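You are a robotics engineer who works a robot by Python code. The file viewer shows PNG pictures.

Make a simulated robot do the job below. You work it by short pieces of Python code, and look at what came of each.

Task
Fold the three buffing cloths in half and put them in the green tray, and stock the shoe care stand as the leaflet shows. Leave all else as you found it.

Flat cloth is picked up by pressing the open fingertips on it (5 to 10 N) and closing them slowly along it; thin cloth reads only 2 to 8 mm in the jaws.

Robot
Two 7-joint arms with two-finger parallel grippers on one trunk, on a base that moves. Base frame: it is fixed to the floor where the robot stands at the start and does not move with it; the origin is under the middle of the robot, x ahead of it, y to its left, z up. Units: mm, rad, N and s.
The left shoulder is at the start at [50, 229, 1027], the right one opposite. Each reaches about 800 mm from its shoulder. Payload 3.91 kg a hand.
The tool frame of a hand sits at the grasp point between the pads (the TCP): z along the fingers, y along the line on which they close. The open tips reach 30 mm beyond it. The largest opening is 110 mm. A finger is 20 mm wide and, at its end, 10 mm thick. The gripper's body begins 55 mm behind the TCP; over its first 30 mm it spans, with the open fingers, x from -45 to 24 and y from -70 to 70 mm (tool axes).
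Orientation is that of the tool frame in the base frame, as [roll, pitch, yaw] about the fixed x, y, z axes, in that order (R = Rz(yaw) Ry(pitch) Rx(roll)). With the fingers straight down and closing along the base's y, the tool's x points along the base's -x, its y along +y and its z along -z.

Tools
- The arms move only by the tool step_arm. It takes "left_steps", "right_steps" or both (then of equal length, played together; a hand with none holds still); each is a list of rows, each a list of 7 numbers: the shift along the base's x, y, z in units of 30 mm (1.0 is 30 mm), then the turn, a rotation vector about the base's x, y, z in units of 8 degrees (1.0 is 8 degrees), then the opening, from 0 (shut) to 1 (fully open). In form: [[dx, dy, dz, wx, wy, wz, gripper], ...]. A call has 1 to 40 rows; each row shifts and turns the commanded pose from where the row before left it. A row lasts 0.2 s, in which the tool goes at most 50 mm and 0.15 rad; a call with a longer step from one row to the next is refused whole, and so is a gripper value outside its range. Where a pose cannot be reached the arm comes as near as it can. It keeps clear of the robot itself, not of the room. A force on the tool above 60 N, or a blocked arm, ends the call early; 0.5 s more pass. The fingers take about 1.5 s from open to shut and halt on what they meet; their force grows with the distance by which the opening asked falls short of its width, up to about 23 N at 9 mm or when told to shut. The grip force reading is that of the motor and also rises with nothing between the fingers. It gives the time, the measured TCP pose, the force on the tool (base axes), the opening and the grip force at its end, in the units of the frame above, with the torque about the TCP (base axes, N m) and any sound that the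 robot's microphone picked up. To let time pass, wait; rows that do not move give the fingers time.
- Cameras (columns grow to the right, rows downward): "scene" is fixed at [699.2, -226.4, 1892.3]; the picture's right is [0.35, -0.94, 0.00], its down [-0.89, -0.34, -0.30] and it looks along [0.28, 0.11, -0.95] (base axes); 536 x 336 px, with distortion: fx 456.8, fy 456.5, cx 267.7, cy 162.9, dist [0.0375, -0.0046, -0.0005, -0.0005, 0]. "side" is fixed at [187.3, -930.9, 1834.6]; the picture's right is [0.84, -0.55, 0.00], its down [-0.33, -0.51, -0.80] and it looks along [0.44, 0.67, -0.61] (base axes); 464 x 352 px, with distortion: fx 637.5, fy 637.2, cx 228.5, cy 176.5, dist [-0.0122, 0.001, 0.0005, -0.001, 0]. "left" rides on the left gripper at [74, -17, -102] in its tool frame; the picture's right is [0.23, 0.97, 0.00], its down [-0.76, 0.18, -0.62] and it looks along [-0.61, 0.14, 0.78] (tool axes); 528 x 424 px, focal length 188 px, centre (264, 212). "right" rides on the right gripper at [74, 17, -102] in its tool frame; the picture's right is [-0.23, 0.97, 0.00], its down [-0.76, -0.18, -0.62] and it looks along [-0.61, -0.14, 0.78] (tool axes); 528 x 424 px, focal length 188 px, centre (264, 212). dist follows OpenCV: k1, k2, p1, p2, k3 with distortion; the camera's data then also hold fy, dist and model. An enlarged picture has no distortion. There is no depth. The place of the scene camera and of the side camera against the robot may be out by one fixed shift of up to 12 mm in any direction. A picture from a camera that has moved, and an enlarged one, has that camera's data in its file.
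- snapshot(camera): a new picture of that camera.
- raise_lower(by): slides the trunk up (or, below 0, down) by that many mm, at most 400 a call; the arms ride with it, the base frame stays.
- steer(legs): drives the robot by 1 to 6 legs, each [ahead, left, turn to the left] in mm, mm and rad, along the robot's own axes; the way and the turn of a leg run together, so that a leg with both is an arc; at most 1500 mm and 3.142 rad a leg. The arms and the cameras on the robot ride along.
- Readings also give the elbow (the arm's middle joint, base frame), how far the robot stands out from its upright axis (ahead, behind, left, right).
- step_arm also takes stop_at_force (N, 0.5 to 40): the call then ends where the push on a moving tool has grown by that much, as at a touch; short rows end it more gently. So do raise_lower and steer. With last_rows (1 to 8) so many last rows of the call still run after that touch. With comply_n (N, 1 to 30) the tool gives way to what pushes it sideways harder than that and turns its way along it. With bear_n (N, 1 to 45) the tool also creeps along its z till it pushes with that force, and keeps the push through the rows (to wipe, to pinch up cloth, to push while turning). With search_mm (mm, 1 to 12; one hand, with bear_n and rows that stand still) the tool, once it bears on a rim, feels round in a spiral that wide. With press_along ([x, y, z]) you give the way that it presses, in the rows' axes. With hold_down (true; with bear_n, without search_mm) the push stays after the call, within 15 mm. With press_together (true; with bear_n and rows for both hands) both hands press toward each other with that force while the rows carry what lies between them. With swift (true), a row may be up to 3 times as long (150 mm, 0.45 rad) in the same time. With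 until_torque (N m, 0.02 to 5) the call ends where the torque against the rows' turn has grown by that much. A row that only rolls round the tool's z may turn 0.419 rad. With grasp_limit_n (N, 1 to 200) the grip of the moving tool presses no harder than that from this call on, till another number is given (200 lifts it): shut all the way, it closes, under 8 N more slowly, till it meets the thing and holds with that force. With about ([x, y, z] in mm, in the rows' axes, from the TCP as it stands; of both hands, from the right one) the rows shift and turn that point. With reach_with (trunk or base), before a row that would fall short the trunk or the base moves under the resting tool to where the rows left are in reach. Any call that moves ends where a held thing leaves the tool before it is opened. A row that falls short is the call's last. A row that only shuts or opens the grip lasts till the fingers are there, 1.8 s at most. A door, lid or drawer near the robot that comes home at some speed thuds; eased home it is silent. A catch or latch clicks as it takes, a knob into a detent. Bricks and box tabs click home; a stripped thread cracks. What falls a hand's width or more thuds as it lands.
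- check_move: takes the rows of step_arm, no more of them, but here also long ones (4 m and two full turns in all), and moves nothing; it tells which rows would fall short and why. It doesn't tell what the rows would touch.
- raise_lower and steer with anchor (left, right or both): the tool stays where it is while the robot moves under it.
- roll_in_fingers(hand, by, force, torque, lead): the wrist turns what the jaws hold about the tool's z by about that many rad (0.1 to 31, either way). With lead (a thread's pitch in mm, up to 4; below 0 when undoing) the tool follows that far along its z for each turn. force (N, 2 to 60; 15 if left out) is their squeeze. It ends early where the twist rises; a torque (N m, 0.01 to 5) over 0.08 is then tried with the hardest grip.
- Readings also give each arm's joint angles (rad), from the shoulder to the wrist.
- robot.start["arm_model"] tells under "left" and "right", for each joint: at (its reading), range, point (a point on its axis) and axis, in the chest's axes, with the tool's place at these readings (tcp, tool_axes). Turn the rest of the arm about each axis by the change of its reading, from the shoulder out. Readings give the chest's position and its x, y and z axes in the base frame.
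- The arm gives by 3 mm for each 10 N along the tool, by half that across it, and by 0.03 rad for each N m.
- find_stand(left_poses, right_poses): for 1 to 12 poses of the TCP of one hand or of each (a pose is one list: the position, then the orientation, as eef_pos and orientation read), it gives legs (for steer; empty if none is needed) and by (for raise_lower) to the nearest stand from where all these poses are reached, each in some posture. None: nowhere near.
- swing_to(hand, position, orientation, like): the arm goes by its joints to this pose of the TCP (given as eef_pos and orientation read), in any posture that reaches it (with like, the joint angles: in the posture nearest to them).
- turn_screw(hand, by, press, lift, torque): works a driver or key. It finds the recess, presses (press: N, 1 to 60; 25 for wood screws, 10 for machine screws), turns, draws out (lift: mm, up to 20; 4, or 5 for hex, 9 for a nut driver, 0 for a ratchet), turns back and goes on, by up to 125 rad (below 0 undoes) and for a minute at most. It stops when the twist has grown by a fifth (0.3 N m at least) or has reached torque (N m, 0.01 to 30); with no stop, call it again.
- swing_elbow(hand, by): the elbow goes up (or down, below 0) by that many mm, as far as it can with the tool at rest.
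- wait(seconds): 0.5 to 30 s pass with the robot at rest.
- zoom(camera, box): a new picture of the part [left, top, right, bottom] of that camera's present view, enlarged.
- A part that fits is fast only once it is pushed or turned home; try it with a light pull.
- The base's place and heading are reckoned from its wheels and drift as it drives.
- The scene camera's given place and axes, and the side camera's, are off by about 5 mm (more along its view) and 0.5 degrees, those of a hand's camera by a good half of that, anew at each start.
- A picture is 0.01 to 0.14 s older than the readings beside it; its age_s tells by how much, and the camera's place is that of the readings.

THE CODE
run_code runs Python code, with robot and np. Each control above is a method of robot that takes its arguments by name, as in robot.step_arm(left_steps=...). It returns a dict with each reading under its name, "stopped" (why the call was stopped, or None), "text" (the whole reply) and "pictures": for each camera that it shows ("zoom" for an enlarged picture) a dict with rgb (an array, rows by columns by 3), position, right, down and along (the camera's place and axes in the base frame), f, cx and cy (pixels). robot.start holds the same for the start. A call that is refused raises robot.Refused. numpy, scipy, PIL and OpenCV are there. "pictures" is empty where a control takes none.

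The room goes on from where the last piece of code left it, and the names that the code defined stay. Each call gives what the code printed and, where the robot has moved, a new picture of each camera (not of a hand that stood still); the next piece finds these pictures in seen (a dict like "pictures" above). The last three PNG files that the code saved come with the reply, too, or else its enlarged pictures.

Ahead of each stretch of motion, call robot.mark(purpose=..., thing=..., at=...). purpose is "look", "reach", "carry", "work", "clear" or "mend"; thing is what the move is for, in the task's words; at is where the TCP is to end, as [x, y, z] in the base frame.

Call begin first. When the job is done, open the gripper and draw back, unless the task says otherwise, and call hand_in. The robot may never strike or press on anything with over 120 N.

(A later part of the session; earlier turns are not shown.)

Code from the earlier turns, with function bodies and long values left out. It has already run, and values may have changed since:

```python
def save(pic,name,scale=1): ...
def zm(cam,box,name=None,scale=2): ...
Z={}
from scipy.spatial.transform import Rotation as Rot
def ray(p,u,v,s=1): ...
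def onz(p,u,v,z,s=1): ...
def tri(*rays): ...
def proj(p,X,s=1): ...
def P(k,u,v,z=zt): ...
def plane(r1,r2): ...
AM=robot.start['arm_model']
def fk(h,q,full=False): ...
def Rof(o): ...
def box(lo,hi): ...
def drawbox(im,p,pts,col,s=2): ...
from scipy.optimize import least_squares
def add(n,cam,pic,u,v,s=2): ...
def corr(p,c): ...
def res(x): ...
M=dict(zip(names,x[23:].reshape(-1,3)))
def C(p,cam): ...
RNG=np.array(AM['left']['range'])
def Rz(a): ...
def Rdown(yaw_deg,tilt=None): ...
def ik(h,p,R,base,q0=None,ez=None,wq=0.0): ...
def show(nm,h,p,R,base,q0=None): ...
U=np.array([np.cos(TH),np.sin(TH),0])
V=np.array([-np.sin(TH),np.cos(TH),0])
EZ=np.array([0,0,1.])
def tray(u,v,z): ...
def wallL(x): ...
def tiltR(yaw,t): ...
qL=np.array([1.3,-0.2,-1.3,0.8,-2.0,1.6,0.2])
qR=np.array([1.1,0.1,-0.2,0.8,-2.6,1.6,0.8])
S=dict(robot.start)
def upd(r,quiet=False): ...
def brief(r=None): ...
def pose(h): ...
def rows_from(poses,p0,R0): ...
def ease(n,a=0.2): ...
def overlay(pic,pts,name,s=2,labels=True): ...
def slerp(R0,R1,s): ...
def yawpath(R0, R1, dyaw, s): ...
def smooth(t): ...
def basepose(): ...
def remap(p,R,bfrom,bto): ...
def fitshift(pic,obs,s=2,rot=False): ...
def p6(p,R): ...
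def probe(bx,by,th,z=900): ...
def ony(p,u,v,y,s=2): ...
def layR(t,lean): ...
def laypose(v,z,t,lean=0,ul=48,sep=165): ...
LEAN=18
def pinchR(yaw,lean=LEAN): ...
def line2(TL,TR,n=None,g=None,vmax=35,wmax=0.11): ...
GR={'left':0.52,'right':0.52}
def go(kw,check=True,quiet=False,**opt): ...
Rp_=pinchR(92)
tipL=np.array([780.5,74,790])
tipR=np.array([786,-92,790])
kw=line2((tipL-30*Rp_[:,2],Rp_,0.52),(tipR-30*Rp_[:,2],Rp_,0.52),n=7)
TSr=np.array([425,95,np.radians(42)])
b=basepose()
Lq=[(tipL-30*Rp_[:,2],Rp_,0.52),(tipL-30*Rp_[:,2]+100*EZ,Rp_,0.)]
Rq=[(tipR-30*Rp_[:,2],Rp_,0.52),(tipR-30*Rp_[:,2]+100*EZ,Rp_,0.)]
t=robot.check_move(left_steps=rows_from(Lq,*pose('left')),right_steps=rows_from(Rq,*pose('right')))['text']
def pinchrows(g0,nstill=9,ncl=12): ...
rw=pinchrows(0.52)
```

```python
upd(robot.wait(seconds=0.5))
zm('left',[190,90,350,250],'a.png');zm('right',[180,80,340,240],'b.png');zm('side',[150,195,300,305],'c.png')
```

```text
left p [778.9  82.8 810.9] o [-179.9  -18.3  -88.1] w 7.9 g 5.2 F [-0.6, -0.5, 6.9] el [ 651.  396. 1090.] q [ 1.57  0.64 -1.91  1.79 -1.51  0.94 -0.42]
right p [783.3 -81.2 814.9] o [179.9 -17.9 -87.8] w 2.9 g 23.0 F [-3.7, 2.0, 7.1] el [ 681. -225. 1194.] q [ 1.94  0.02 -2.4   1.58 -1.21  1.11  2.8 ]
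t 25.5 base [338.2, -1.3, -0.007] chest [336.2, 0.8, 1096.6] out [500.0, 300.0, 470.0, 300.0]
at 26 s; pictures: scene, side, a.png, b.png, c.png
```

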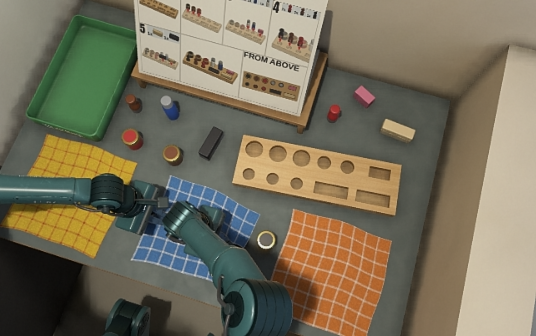

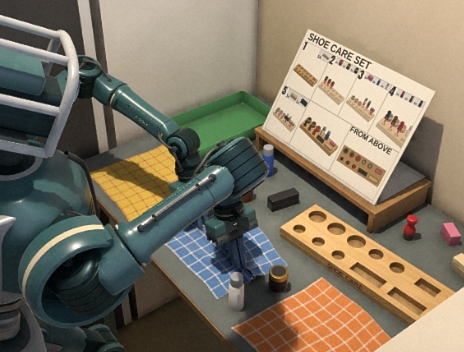

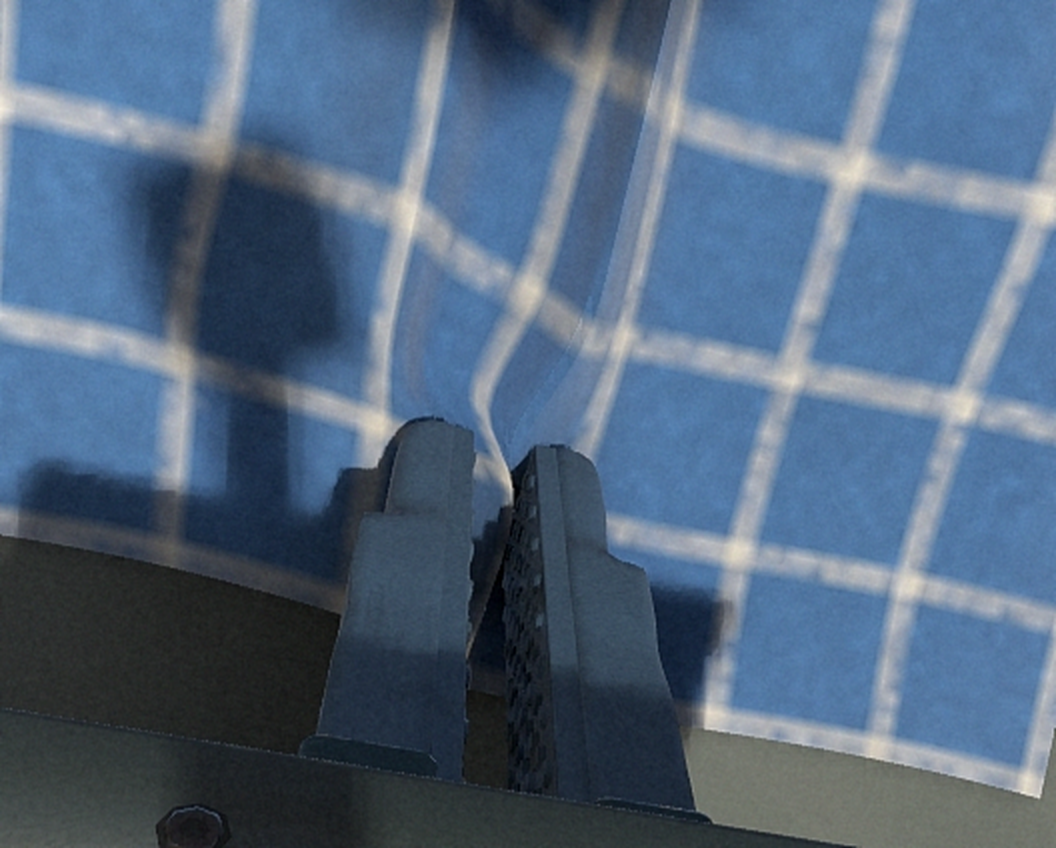

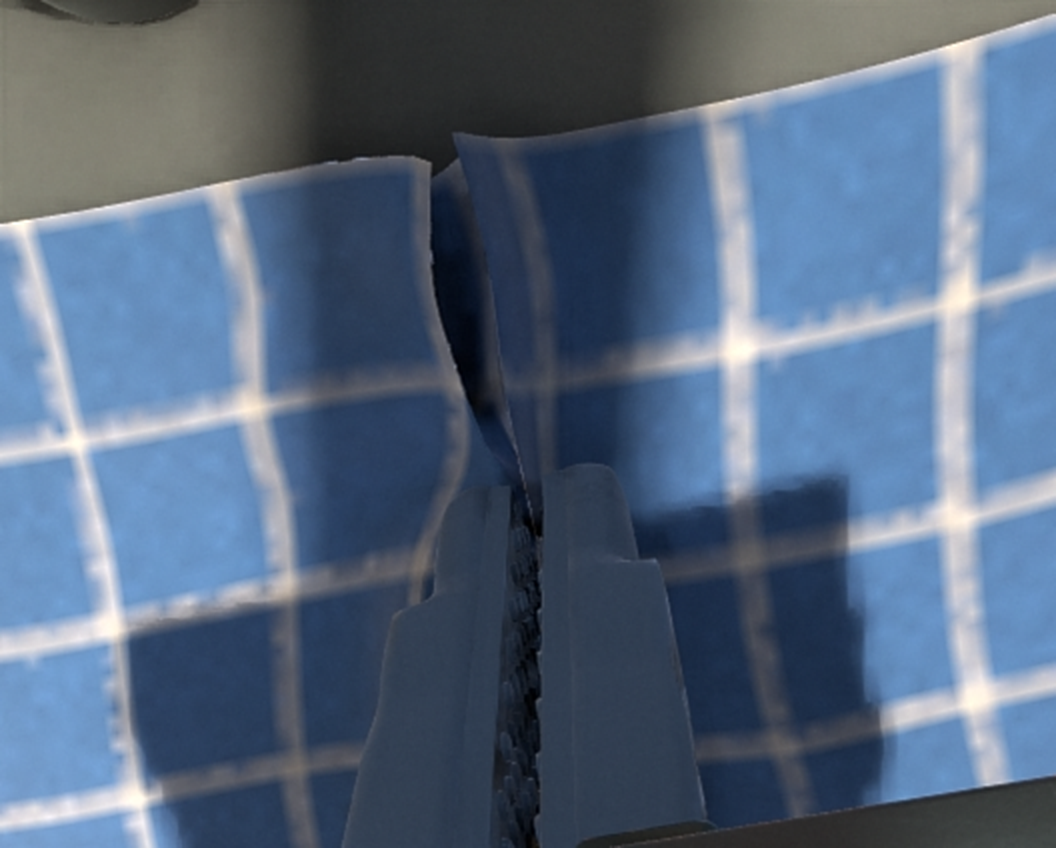

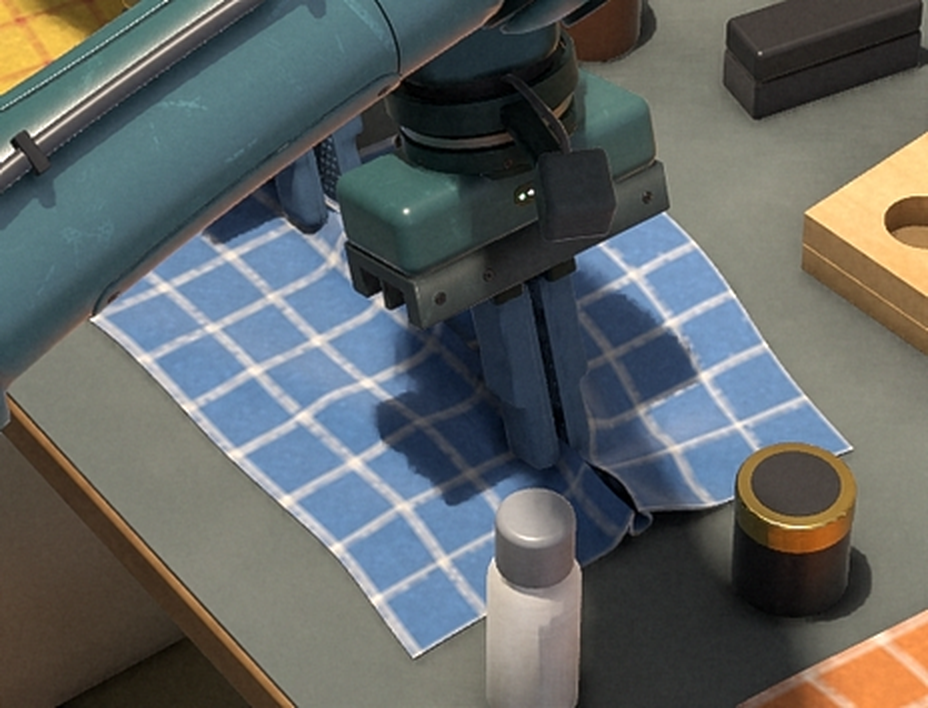

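```python
rw=[[0,0,0,0,0,0,0],[0,0,0.1,0,0,0,0],[0,0,0.2,0,0,0,0],[0,0,0.3,0,0,0,0],[0,0,0.4,0,0,0,0]]
robot.mark(purpose='work',thing='blue buffing cloth',at=[779,83,915])
r=go(dict(left_steps=rw,right_steps=rw),check=False)
zm('left',[150,50,390,270],'a.png');zm('side',[150,195,300,305],'c.png')
```

```text
left p [779.4  84.2 837.1] o [-180.   -18.2  -88.1] w 2.4 g 21.6 F [0.6, -1.5, 0.6] el [ 648.  401. 1102.] q [ 1.62  0.65 -1.88  1.82 -1.47  0.99 -0.42]
right p [785.  -82.2 842. ] o [-180.   -17.8  -87.8] w 2.4 g 22.8 F [-0.2, 1.6, -0.1] el [ 675. -232. 1211.] q [ 2.    0.05 -2.37  1.61 -1.18  1.15  2.78]
t 27.0 base [338.2, -1.3, -0.007] chest [337.7, 0.7, 1096.6] out [500.0, 300.0, 470.0, 300.0]
  >> ["left joints allow a turn about the tool's z of: [2.443, -3.665]", "right joints allow a turn about the tool's z of: [0.349, -5.76]"]
at 27 s; pictures: scene, right, left, side, a.png, c.png
```

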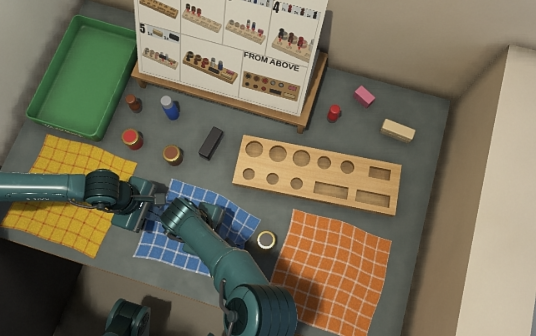

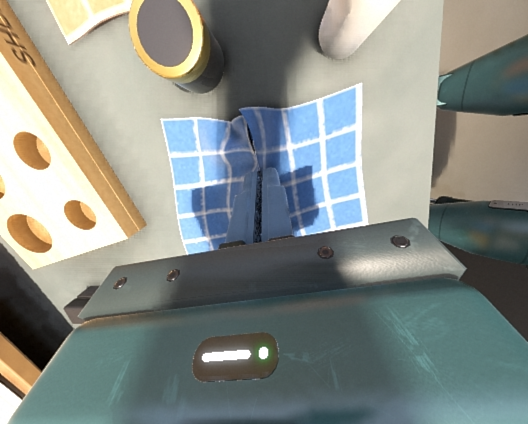

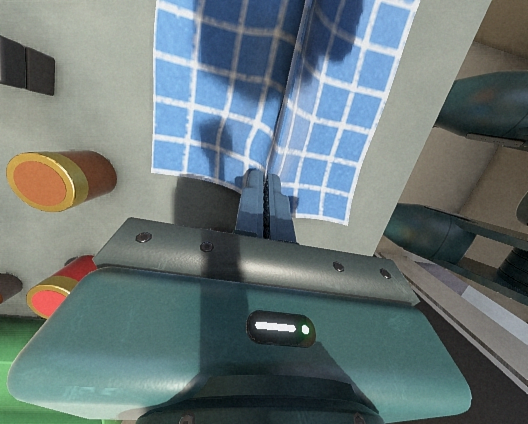

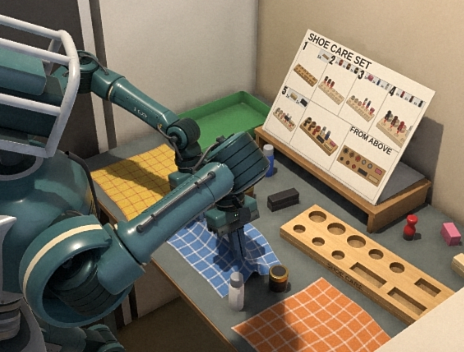

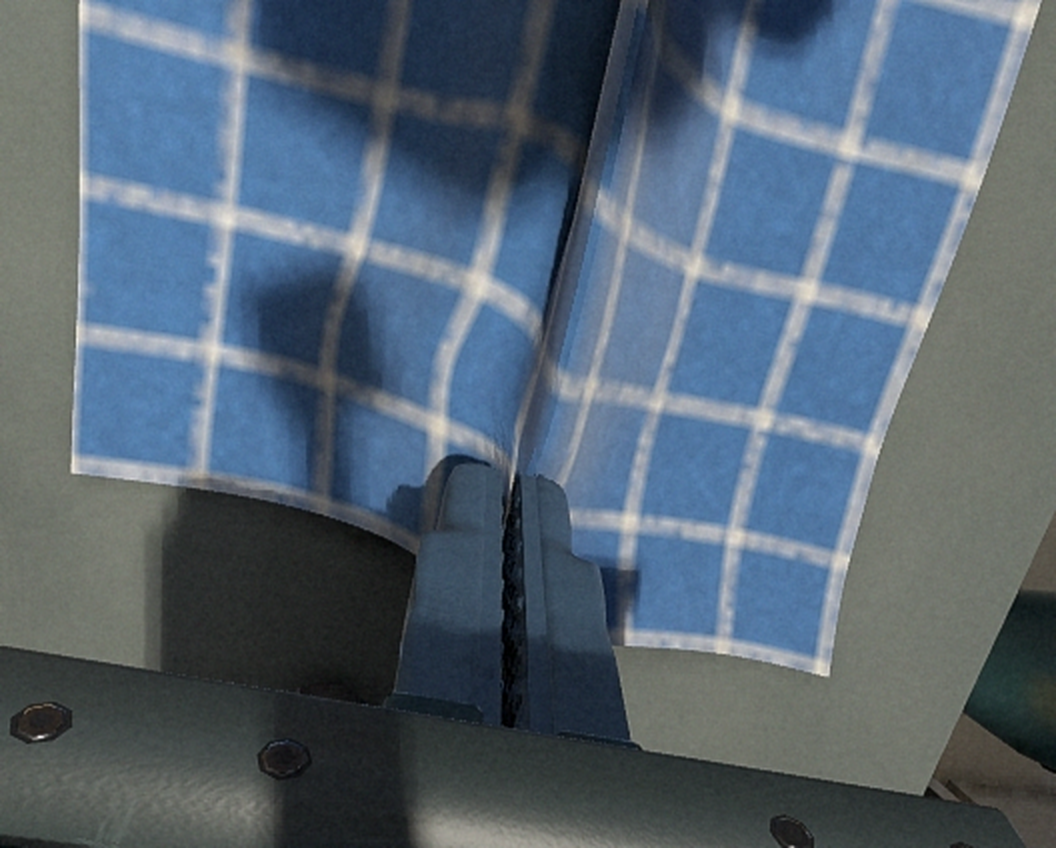

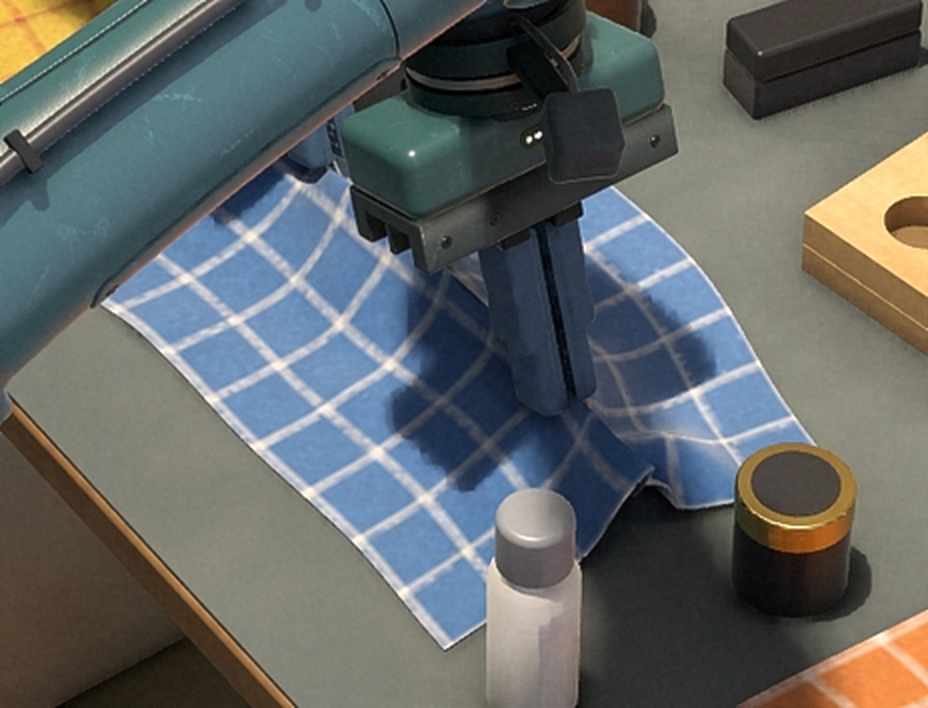

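```python
(pl0,Rl0),(pr0,Rr0)=pose('left'),pose('right')
go(line2((pl0+[0,0,90],Rl0,0),(pr0+[0,1,88],Rr0,0),n=8),quiet=True)
robot.mark(purpose='carry',thing='blue buffing cloth',at=[960,370,815])
upd(robot.raise_lower(by=105))
zm('side',[130,130,330,300],'c.png')
```

```text
left p [ 779.9   83.7 1031.3] o [-180.   -18.1  -88. ] w 2.4 g 21.4 F [0.6, -0.8, 0.8] el [ 640.  407. 1248.] q [ 1.77  0.68 -1.78  1.85 -1.32  1.15 -0.41]
right p [ 785.2  -81.4 1033.7] o [-180.   -17.8  -87.8] w 2.4 g 23.4 F [0.3, 0.7, -0.2] el [ 651. -249. 1363.] q [ 2.16  0.11 -2.28  1.63 -1.07  1.29  2.7 ]
t 31.2 base [338.2, -1.3, -0.007] chest [337.7, 0.6, 1201.8] out [500.0, 300.0, 470.0, 310.0]
at 31 s; pictures: scene, right, left, side, c.png
```

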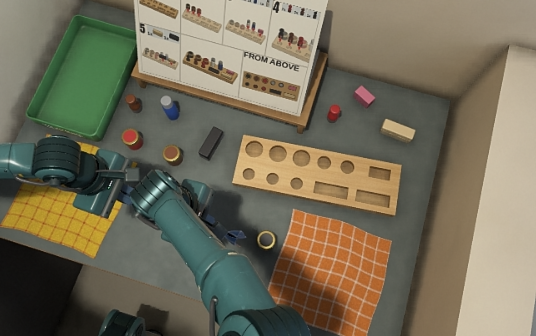

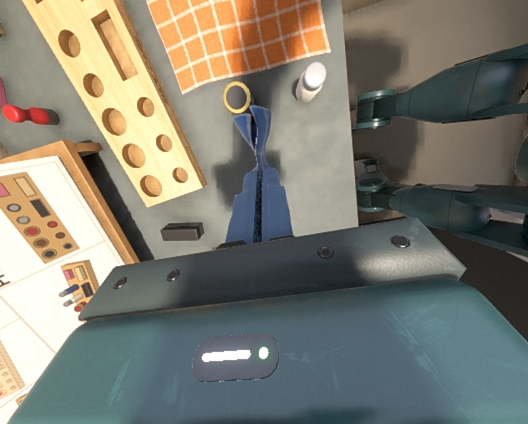

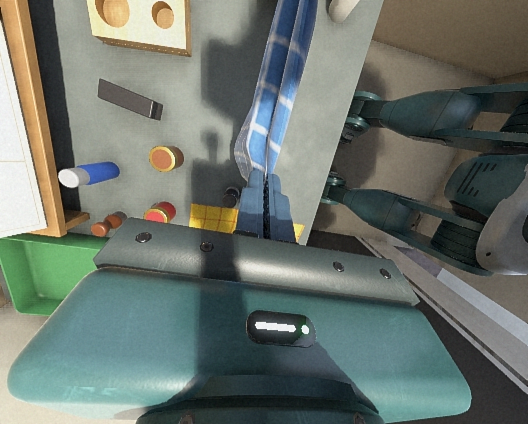

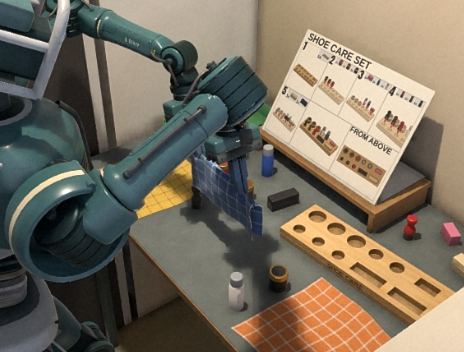

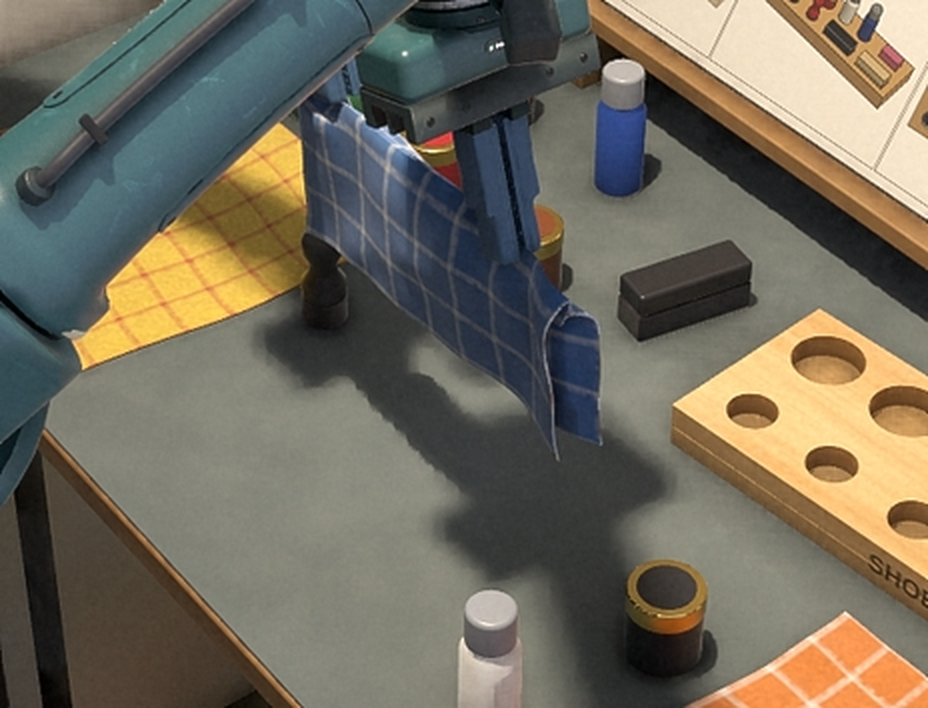

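```python
L4=seen['left'];R4=seen['right']
z_=C(zm('side',[130,130,330,300]),'side')
print('cloth far corners',ony(z_,558,460,-138),ony(z_,602,445,-138),'top',ony(z_,565,305,-138))
def ik_sw(h,p,R,base,sw,q0):
    # sw: elbow swivel in deg, 0 = outward (level), +90 = up
    bx,by,th,cz=base; Rb=Rz(th); pc=Rb.T@(np.array(p,float)-[bx,by,cz]); Rc=Rb.T@R
    sh=np.array(AM[h]['point'][1]); W=pc-190*Rc[:,2]; a=(W-sh)/np.linalg.norm(W-sh)
    up=EZ-a*a[2]; up/=np.linalg.norm(up); out=np.cross(up,a)*(1 if h=='left' else -1)
    nrm=-np.sin(np.radians(sw))*out+np.cos(np.radians(sw))*up; dirv=np.cos(np.radians(sw))*out+np.sin(np.radians(sw))*up
    def f(q):
        t,Rt,pts,ax=fk(h,q,True); e=pts[3]-sh
        return np.r_[t-pc,200*Rot.from_matrix(Rt@Rc.T).as_rotvec(),100*np.arctan2(e@nrm,e@dirv)]
    s=least_squares(f,q0); q=s.x; t,Rt,pts,ax=fk(h,q,True)
    mg=np.minimum(q-RNG[:,0],RNG[:,1]-q)
    return q,np.linalg.norm(s.fun),Rb@pts[3]+[bx,by,cz],mg
for du,(v,z,t) in [(-70,(75,896,30)),(0,(75,896,30)),(0,(-45,790,18))]:
    a,c=laypose(v,z,t,LEAN,ul=48+du); print(du,v)
    for sw in(-70,-50,-30,0,30,50,70):
        q,e,el,mg=ik_sw('left',*a,(425,95,np.radians(42),1097),sw,np.array([1.6,0,-1.57-np.radians(sw),1.,-1.5,1.2,0]))
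        print('  sw',sw,'e %.0f'%e,q,'el',el.round(),'wall %.0f'%(wallL(el[0])-el[1]),'margin %.2f j%d'%(mg.min(),mg.argmin()+1))
overlay(L4,{},'a.png');overlay(R4,{},'b.png')
```

```text
cloth far corners [ 778.19 -138.    898.82] [ 806.1  -138.    895.08] top [ 778.58 -138.   1001.58]
-70 75
  sw -70 e 0 [ 0.9  -0.28 -0.65  1.31 -3.3   1.86 -0.14] el [553. 387. 927.] wall 111 margin -0.44 j5
  sw -50 e 0 [ 1.05 -0.13 -0.9   1.31 -2.96  1.85  0.09] el [548. 438. 956.] wall 59 margin -0.10 j5
  sw -30 e 0 [ 1.23 -0.02 -1.17  1.31 -2.64  1.78  0.3 ] el [ 545.  476. 1002.] wall 21 margin 0.23 j5
  sw 0 e 0 [ 1.54  0.04 -1.59  1.31 -2.2   1.57  0.54] el [ 546.  500. 1087.] wall -2 margin 0.44 j2
  sw 30 e 0 [ 1.84 -0.04 -2.01  1.31 -1.8   1.27  0.67] el [ 552.  477. 1172.] wall 21 margin 0.36 j2
  sw 50 e 0 [ 2.02 -0.15 -2.28  1.31 -1.54  1.06  0.7 ] el [ 558.  440. 1217.] wall 59 margin 0.25 j2
  sw 70 e 0 [ 2.16 -0.31 -2.52  1.31 -1.24  0.85  0.65] el [ 566.  389. 1247.] wall 110 margin 0.04 j3
0 75
  sw -70 e 0 [ 1.12 -0.43 -0.58  0.8  -3.3   1.6  -0.1 ] el [593. 366. 992.] wall 134 margin -0.43 j5
  sw -50 e 0 [ 1.22 -0.33 -0.87  0.8  -2.97  1.6   0.04] el [ 591.  396. 1010.] wall 104 margin -0.11 j5
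  sw -30 e 0 [ 1.34 -0.26 -1.15  0.8  -2.65  1.56  0.17] el [ 589.  419. 1037.] wall 81 margin 0.14 j2
  sw 0 e 0 [ 1.54 -0.22 -1.59  0.8  -2.18  1.42  0.33] el [ 589.  432. 1087.] wall 68 margin 0.18 j2
  sw 30 e 0 [ 1.74 -0.27 -2.03  0.8  -1.72  1.23  0.41] el [ 592.  419. 1137.] wall 81 margin 0.13 j2
  sw 50 e 0 [ 1.85 -0.35 -2.31  0.8  -1.39  1.09  0.4 ] el [ 596.  397. 1164.] wall 104 margin 0.06 j2
  sw 70 e 0 [ 1.94 -0.45 -2.6   0.8  -1.04  0.96  0.35] el [ 600.  367. 1181.] wall 134 margin -0.05 j2
0 -45
  sw -70 e 0 [ 0.98 -0.54 -0.72  0.68 -3.16  1.46  0.15] el [589. 321. 965.] wall 180 margin -0.29 j5
  sw -50 e 0 [ 1.08 -0.47 -1.01  0.68 -2.84  1.44  0.27] el [593. 345. 980.] wall 155 margin -0.07 j2
  sw -30 e 0 [ 1.19 -0.42 -1.29  0.68 -2.53  1.39  0.37] el [ 597.  364. 1001.] wall 137 margin -0.02 j2
  sw 0 e 0 [ 1.38 -0.41 -1.71  0.68 -2.07  1.26  0.49] el [ 605.  375. 1042.] wall 126 margin -0.01 j2
  sw 30 e 0 [ 1.56 -0.47 -2.13  0.68 -1.59  1.09  0.54] el [ 612.  364. 1083.] wall 138 margin -0.07 j2
  sw 50 e 0 [ 1.66 -0.54 -2.41  0.68 -1.25  0.97  0.52] el [ 616.  345. 1105.] wall 157 margin -0.14 j2
  sw 70 e 0 [ 1.73 -0.64 -2.7   0.68 -0.88  0.87  0.45] el [ 618.  320. 1119.] wall 182 margin -0.23 j2
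at 31 s; pictures: a.png, b.png
```

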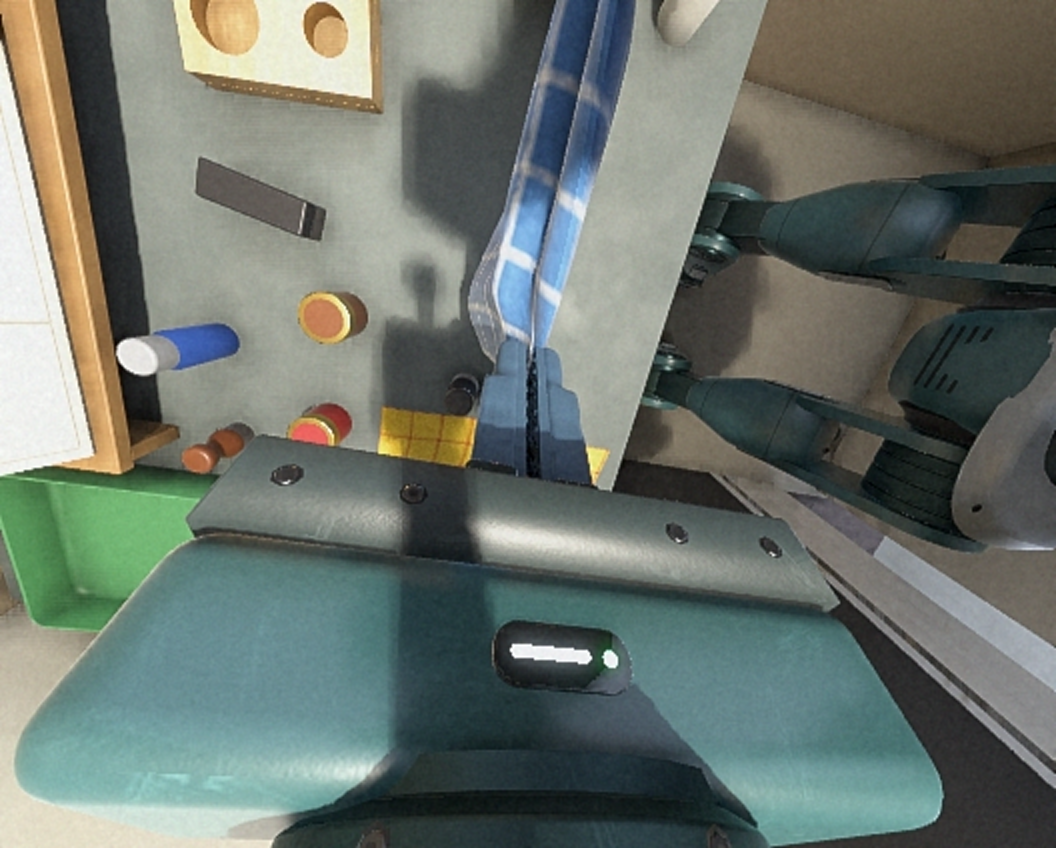

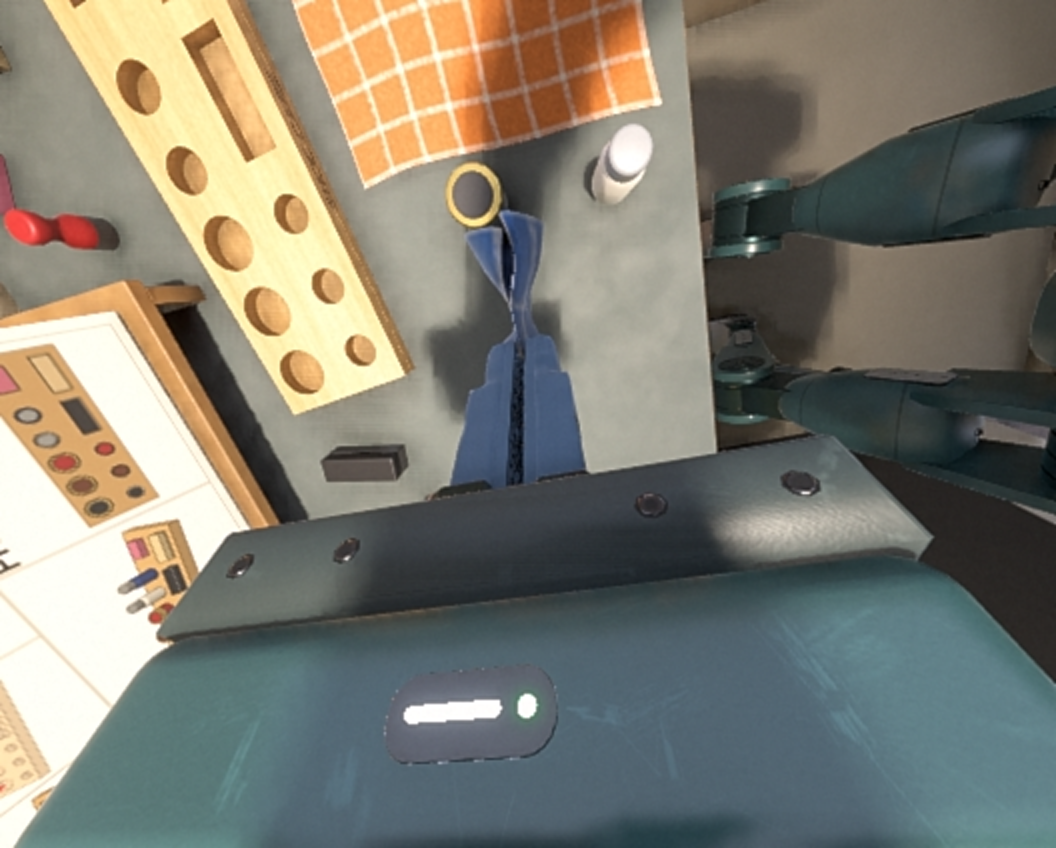

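```python
b=basepose(); dz=S['chest position'][2]-1085
for TS in [(430,80,42),(430,70,43),(435,70,43),(430,80,40),(440,70,42)]:
    TSr=np.array([TS[0],TS[1],np.radians(TS[2])]); Lq=[];Rq=[];o=[]
    for v,z,t in[(72,892,32),(20,835,25),(-48,792,18)]:
        a,c=laypose(v,z,t,LEAN,ul=46); 
        q,e,el,mg=ik_sw('left',*a,(*TSr,1085),0,np.array([1.6,0,-1.57,1.,-1.5,1.2,0]))
        q2,e2,el2,mg2=ik_sw('right',*c,(*TSr,1085),20,np.array([1.6,0,-1.9,1.,-1.5,1.2,1]))
        o.append('Lj2 %.2f j4 %.2f wall %.0f R e%.0f j4 %.2f|'%(q[1],q[3],wallL(el[0])-el[1],e2,q2[3]))
        a=remap(*a,TSr,b);c=remap(*c,TSr,b); Lq.append((a[0]+dz*EZ,a[1],0.)); Rq.append((c[0]+dz*EZ,c[1],0.))
    print(TS,*o,robot.check_move(left_steps=rows_from(Lq,*pose('left')),right_steps=rows_from(Rq,*pose('right')))['text'][:200])
print('hip L',tri(ray(L4,905,470,2),ray(R4,1100,440,2))[0], 'fork L',tri(ray(L4,800,397,2),ray(R4,910,396,2)),'plate',tri(ray(L4,830,283,2),ray(R4,930,243,2)))
for y in (0,): print('pelvis front',ony(L4,890,380,y-20),ony(L4,890,380,y),ony(L4,890,380,y+20))
print('fork outer R',[ony(L4,*q,-170) for q in[(930,180),(1050,167)]])
```

```text
(430, 80, 42) Lj2 -0.18 j4 0.86 wall 72 R e0 j4 0.52| Lj2 -0.24 j4 0.84 wall 90 R e0 j4 0.73| Lj2 -0.34 j4 0.78 wall 120 R e0 j4 0.94| every row is in reach
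(430, 70, 43) Lj2 -0.21 j4 0.81 wall 85 R e0 j4 0.46| Lj2 -0.26 j4 0.80 wall 102 R e0 j4 0.70| Lj2 -0.36 j4 0.75 wall 132 R e0 j4 0.92| every row is in reach
(435, 70, 43) Lj2 -0.18 j4 0.86 wall 79 R e0 j4 0.53| Lj2 -0.24 j4 0.84 wall 95 R e0 j4 0.74| Lj2 -0.33 j4 0.80 wall 124 R e0 j4 0.95| every row is in reach
(430, 80, 40) Lj2 -0.12 j4 0.92 wall 61 R e0 j4 0.34| Lj2 -0.18 j4 0.91 wall 78 R e0 j4 0.64| Lj2 -0.28 j4 0.85 wall 109 R e0 j4 0.87| every row is in reach
(440, 70, 42) Lj2 -0.13 j4 0.93 wall 67 R e0 j4 0.52| Lj2 -0.18 j4 0.92 wall 83 R e0 j4 0.74| Lj2 -0.28 j4 0.88 wall 112 R e0 j4 0.95| every row is in reach
hip L [227.45 139.6  745.54] fork L (array([365.56,  87.57, 681.9 ]), [0.2, 0.2]) plate (array([299.85, -78.69, 577.29]), [11.4, 11.4])
pelvis front [-2669.04   -20.   -1820.59] [-1613.53     0.    -915.63] [-558.03   20.    -10.67]
fork outer R [array([ 373.01, -170.  ,  711.17]), array([ 345.32, -170.  ,  790.74])]
at 31 s; pictures: scene, side
```

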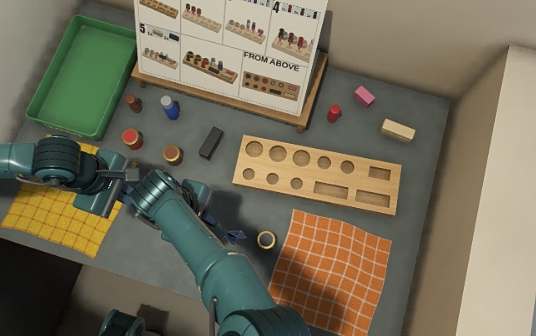

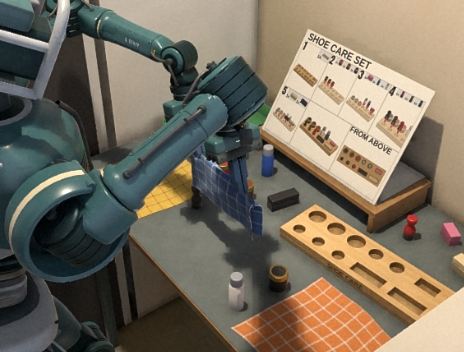

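```python
TS=np.array([430,70,np.radians(43)]); CZ_LAY=1085
def getrel():
    (pl,Rl),(pr,Rr)=pose('left'),pose('right'); return Rl.T@(pr-pl),Rl.T@Rr
def pairrows(Lposes,rel):
    Rposes=[(p+R@rel[0],R@rel[1],g) for p,R,g in Lposes]
    return dict(left_steps=rows_from(Lposes,*pose('left')),right_steps=rows_from(Rposes,*pose('right')))
def pair_to(p1,R1,rel,n):
    p0,R0=pose('left'); h=rel[0]/2; c0=p0+R0@h; c1=p1+R1@h; out=[]
    for s_ in ease(n,0.3):
        R=slerp(R0,R1,s_); out.append((c0+(c1-c0)*s_-R@h,R,0.))
    return out
REL=getrel(); print(REL[0])
b=basepose(); dz=S['chest position'][2]-CZ_LAY
a,c=laypose(72,895,32,LEAN,ul=46); a=remap(*a,TS,b)
go(pairrows(pair_to(a[0]+dz*EZ,a[1],REL,16),REL))
print('door frame',[onz(Z['L1b'],*q,777,2) for q in[(950,422),(903,475),(868,517),(1056,300)]])
```

```text
[157.75   0.43  49.05]
left p [ 967.6  -64.7 1037. ] o [-146.6  -15.1  -49.5] w 2.4 g 21.3 F [0.8, -1.2, 1.4] el [ 682.  135. 1242.] q [ 1.73 -0.24 -1.97  0.81 -1.79  1.26  0.37]
right p [1093.4 -172.3 1038.3] o [-146.7  -15.1  -49.5] w 2.4 g 23.2 F [-0.4, 0.5, -0.7] el [ 694. -270. 1211.] q [ 1.62  0.19 -1.86  0.48 -1.25  0.86  1.04]
t 35.0 base [338.2, -1.3, -0.007] chest [337.5, 0.7, 1201.4] out [790.0, 300.0, 300.0, 330.0]
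  >> ["left joints allow a turn about the tool's z of: [3.316, -2.618]", "right joints allow a turn about the tool's z of: [1.92, -4.014]"]
door frame [array([715.33, 502.07, 777.  ]), array([743.55, 502.71, 777.  ]), array([767.61, 504.58, 777.  ]), array([659.4 , 499.72, 777.  ])]
at 35 s; pictures: scene, right, left, side
```

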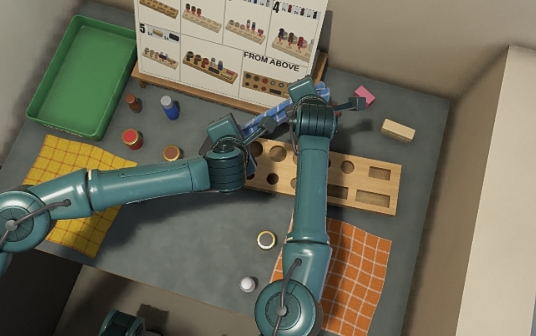

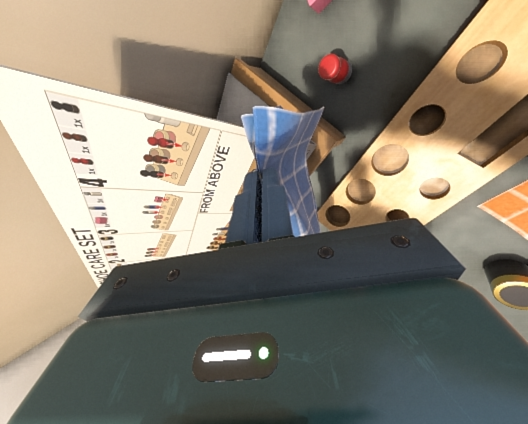

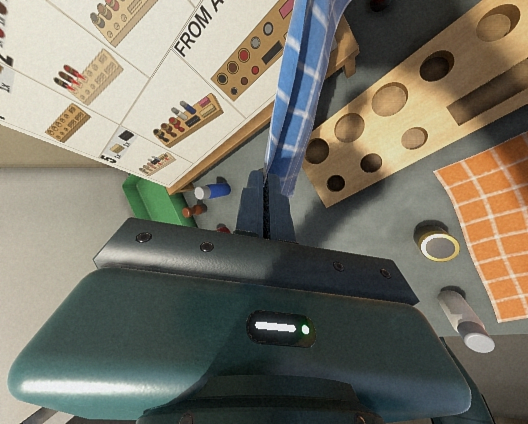

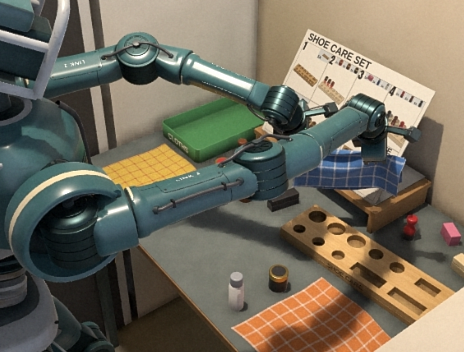

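```python
def legs_for(wps,b0=None):
    b=basepose() if b0 is None else b0; legs=[]; tr=[]
    for w in wps:
        w=np.array([w[0],w[1],np.radians(w[2])]); th=w[2]-b[2]; D=Rz(-b[2])[:2,:2]@(w[:2]-b[:2])
        def A(t): return np.eye(2) if abs(t)<1e-6 else np.array([[np.sin(t),-(1-np.cos(t))],[1-np.cos(t),np.sin(t)]])/t
        l=np.linalg.solve(A(th),D); legs.append([float(l[0]),float(l[1]),float(th)])
        for s_ in np.linspace(0,1,15): tr.append(np.r_[b[:2]+Rz(b[2])[:2,:2]@A(th*s_)@l*s_,b[2]+th*s_])
        b=w
    return legs,tr
LB0=np.array([1097,268,849.]);LB1=np.array([1124,-153,849.]);LUP=np.array([150,9,262.])
def dleaf(X):
    e1=LB1-LB0; a=np.clip((X-LB0)@e1/(e1@e1),0,1); c=np.clip((X-LB0)@LUP/(LUP@LUP),0,1); return np.linalg.norm(X-(LB0+a*e1+c*LUP))
def handpts(p,R):
    return [p+R@np.array(v) for v in [(0,0,30),(24,70,-55),(24,-70,-55),(-45,70,-55),(-45,-70,-55),(24,70,-105),(24,-70,-105),(-45,70,-105),(-45,-70,-105),(95,35,-95),(95,-35,-95),(95,35,-125),(95,-35,-125)]]
def sweep(tr,cloth=True):
    b=basepose(); pts=[]
    for h in('left','right'):
        p,R=pose(h); pts+=[(h+'hand',x,0) for x in handpts(p,R)]+[(h+'wrist',p-190*R[:,2],55),(h+'elbow',np.array(S[h+'_elbow']),62)]
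    if cloth:
        tl=pose('left')[0]+30*pose('left')[1][:,2]; tr_=pose('right')[0]+30*pose('right')[1][:,2]; e=(tr_-tl)/np.linalg.norm(tr_-tl)
        pts+=[('cloth',tl+e*k-[0,0,d],15) for k in(-35,60,140,217) for d in(0,60,112)]
    best={}
    for B in tr:
        for n,x,r in pts:
            X=remap(x,np.eye(3),b,B)[0]
            for k,d in(('leaflet',dleaf(X)-r),('wallL',wallL(X[0])-X[1]-r),('wallR',(X[1]-(-556+0.06*(X[0]-760))-r) if X[2]-r<1060 else 999)):
                if d<best.get(k,(1e9,))[0]: best[k]=(round(d),n)
    return best
legs,tr=legs_for([(270,1,0),(262,5,33),(430,70,43)]); print(legs,sweep(tr))
```

```text
[[-67.50077436662883, 0.06375263367528933, 0.006999885670027949], [-6.625698000938533, 6.19264226625991, 0.5759586531581288], [172.6228187471033, -52.276755319663906, 0.17453292519943298]] {'leaflet': (20, 'cloth'), 'wallL': (27, 'lefthand'), 'wallR': (293, 'righthand')}
at 35 s; pictures: none, as the robot has not moved
```

```python
legs,tr=legs_for([(262,1,0),(255,5,33),(430,68,43)]); print(sweep(tr))
upd(robot.steer(legs=legs)); print(basepose(),np.degrees(basepose()[2]))
```

```text
{'leaflet': (27, 'cloth'), 'wallL': (29, 'lefthand'), 'wallR': (293, 'righthand')}
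left p [ 934.6  445.7 1037.2] o [-146.7  -15.1   -6.8] w 2.4 g 21.5 F [1.5, -0.6, 1.6] el [ 590.  398. 1241.] q [ 1.73 -0.25 -1.97  0.81 -1.79  1.26  0.37]
right p [1099.6  452.4 1038.6] o [-146.7  -15.1   -6.8] w 2.4 g 22.8 F [-0.6, 0.0, -0.3] el [ 873.  109. 1212.] q [ 1.62  0.19 -1.86  0.49 -1.25  0.85  1.04]
t 39.8 base [426.1, 67.2, 0.731] chest [427.1, 66.6, 1201.5] out [790.0, 300.0, 300.0, 330.0]
[427.1   66.6    0.74] 42.33304607420179
at 40 s; pictures: scene, right, left, side
```

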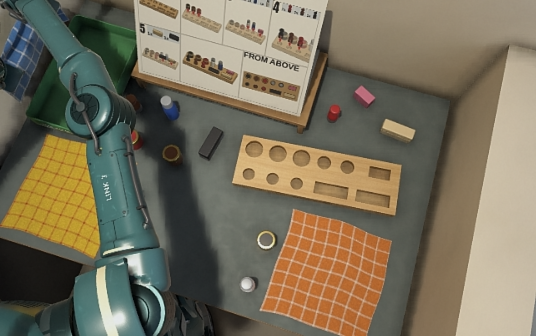

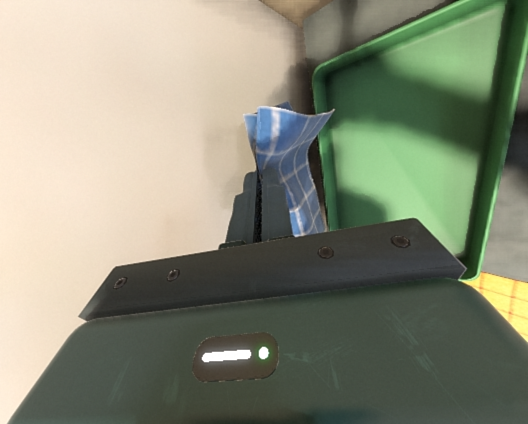

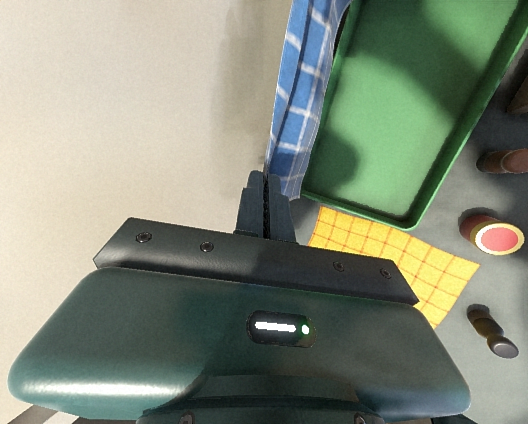

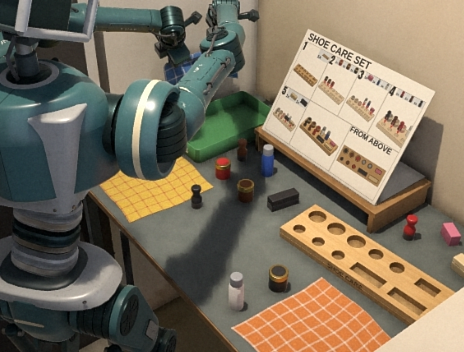

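```python
L5=seen['left'];R5=seen['right']
def HC(p,h):
    q=dict(p); q['position']=np.array(p['position'])+np.array(p['along'])*(7 if h=='right' else -1); return q
def outline(u0,u1,v0,v1,z,n=12):
    o={}
    for i in range(n+1):
        t=i/n; o['a%d'%i]=tray(u0+(u1-u0)*t,v0,z);o['b%d'%i]=tray(u0+(u1-u0)*t,v1,z);o['c%d'%i]=tray(u0,v0+(v1-v0)*t,z);o['d%d'%i]=tray(u1,v0+(v1-v0)*t,z)
    return o
TO=outline(0,310,-94,95,824)
extra={k:M[k]+[0,0,3] for k in('yelFL','yellowcorner','redtin','browndaub','blackdaub')}
overlay(HC(L5,'left'),{**TO,**extra},'a.png',labels=False); overlay(HC(R5,'right'),{**TO,**extra},'b.png',labels=False)
zm('scene',[0,0,170,150],'c.png');
```

```text
at 41 s; pictures: a.png, b.png, c.png
```

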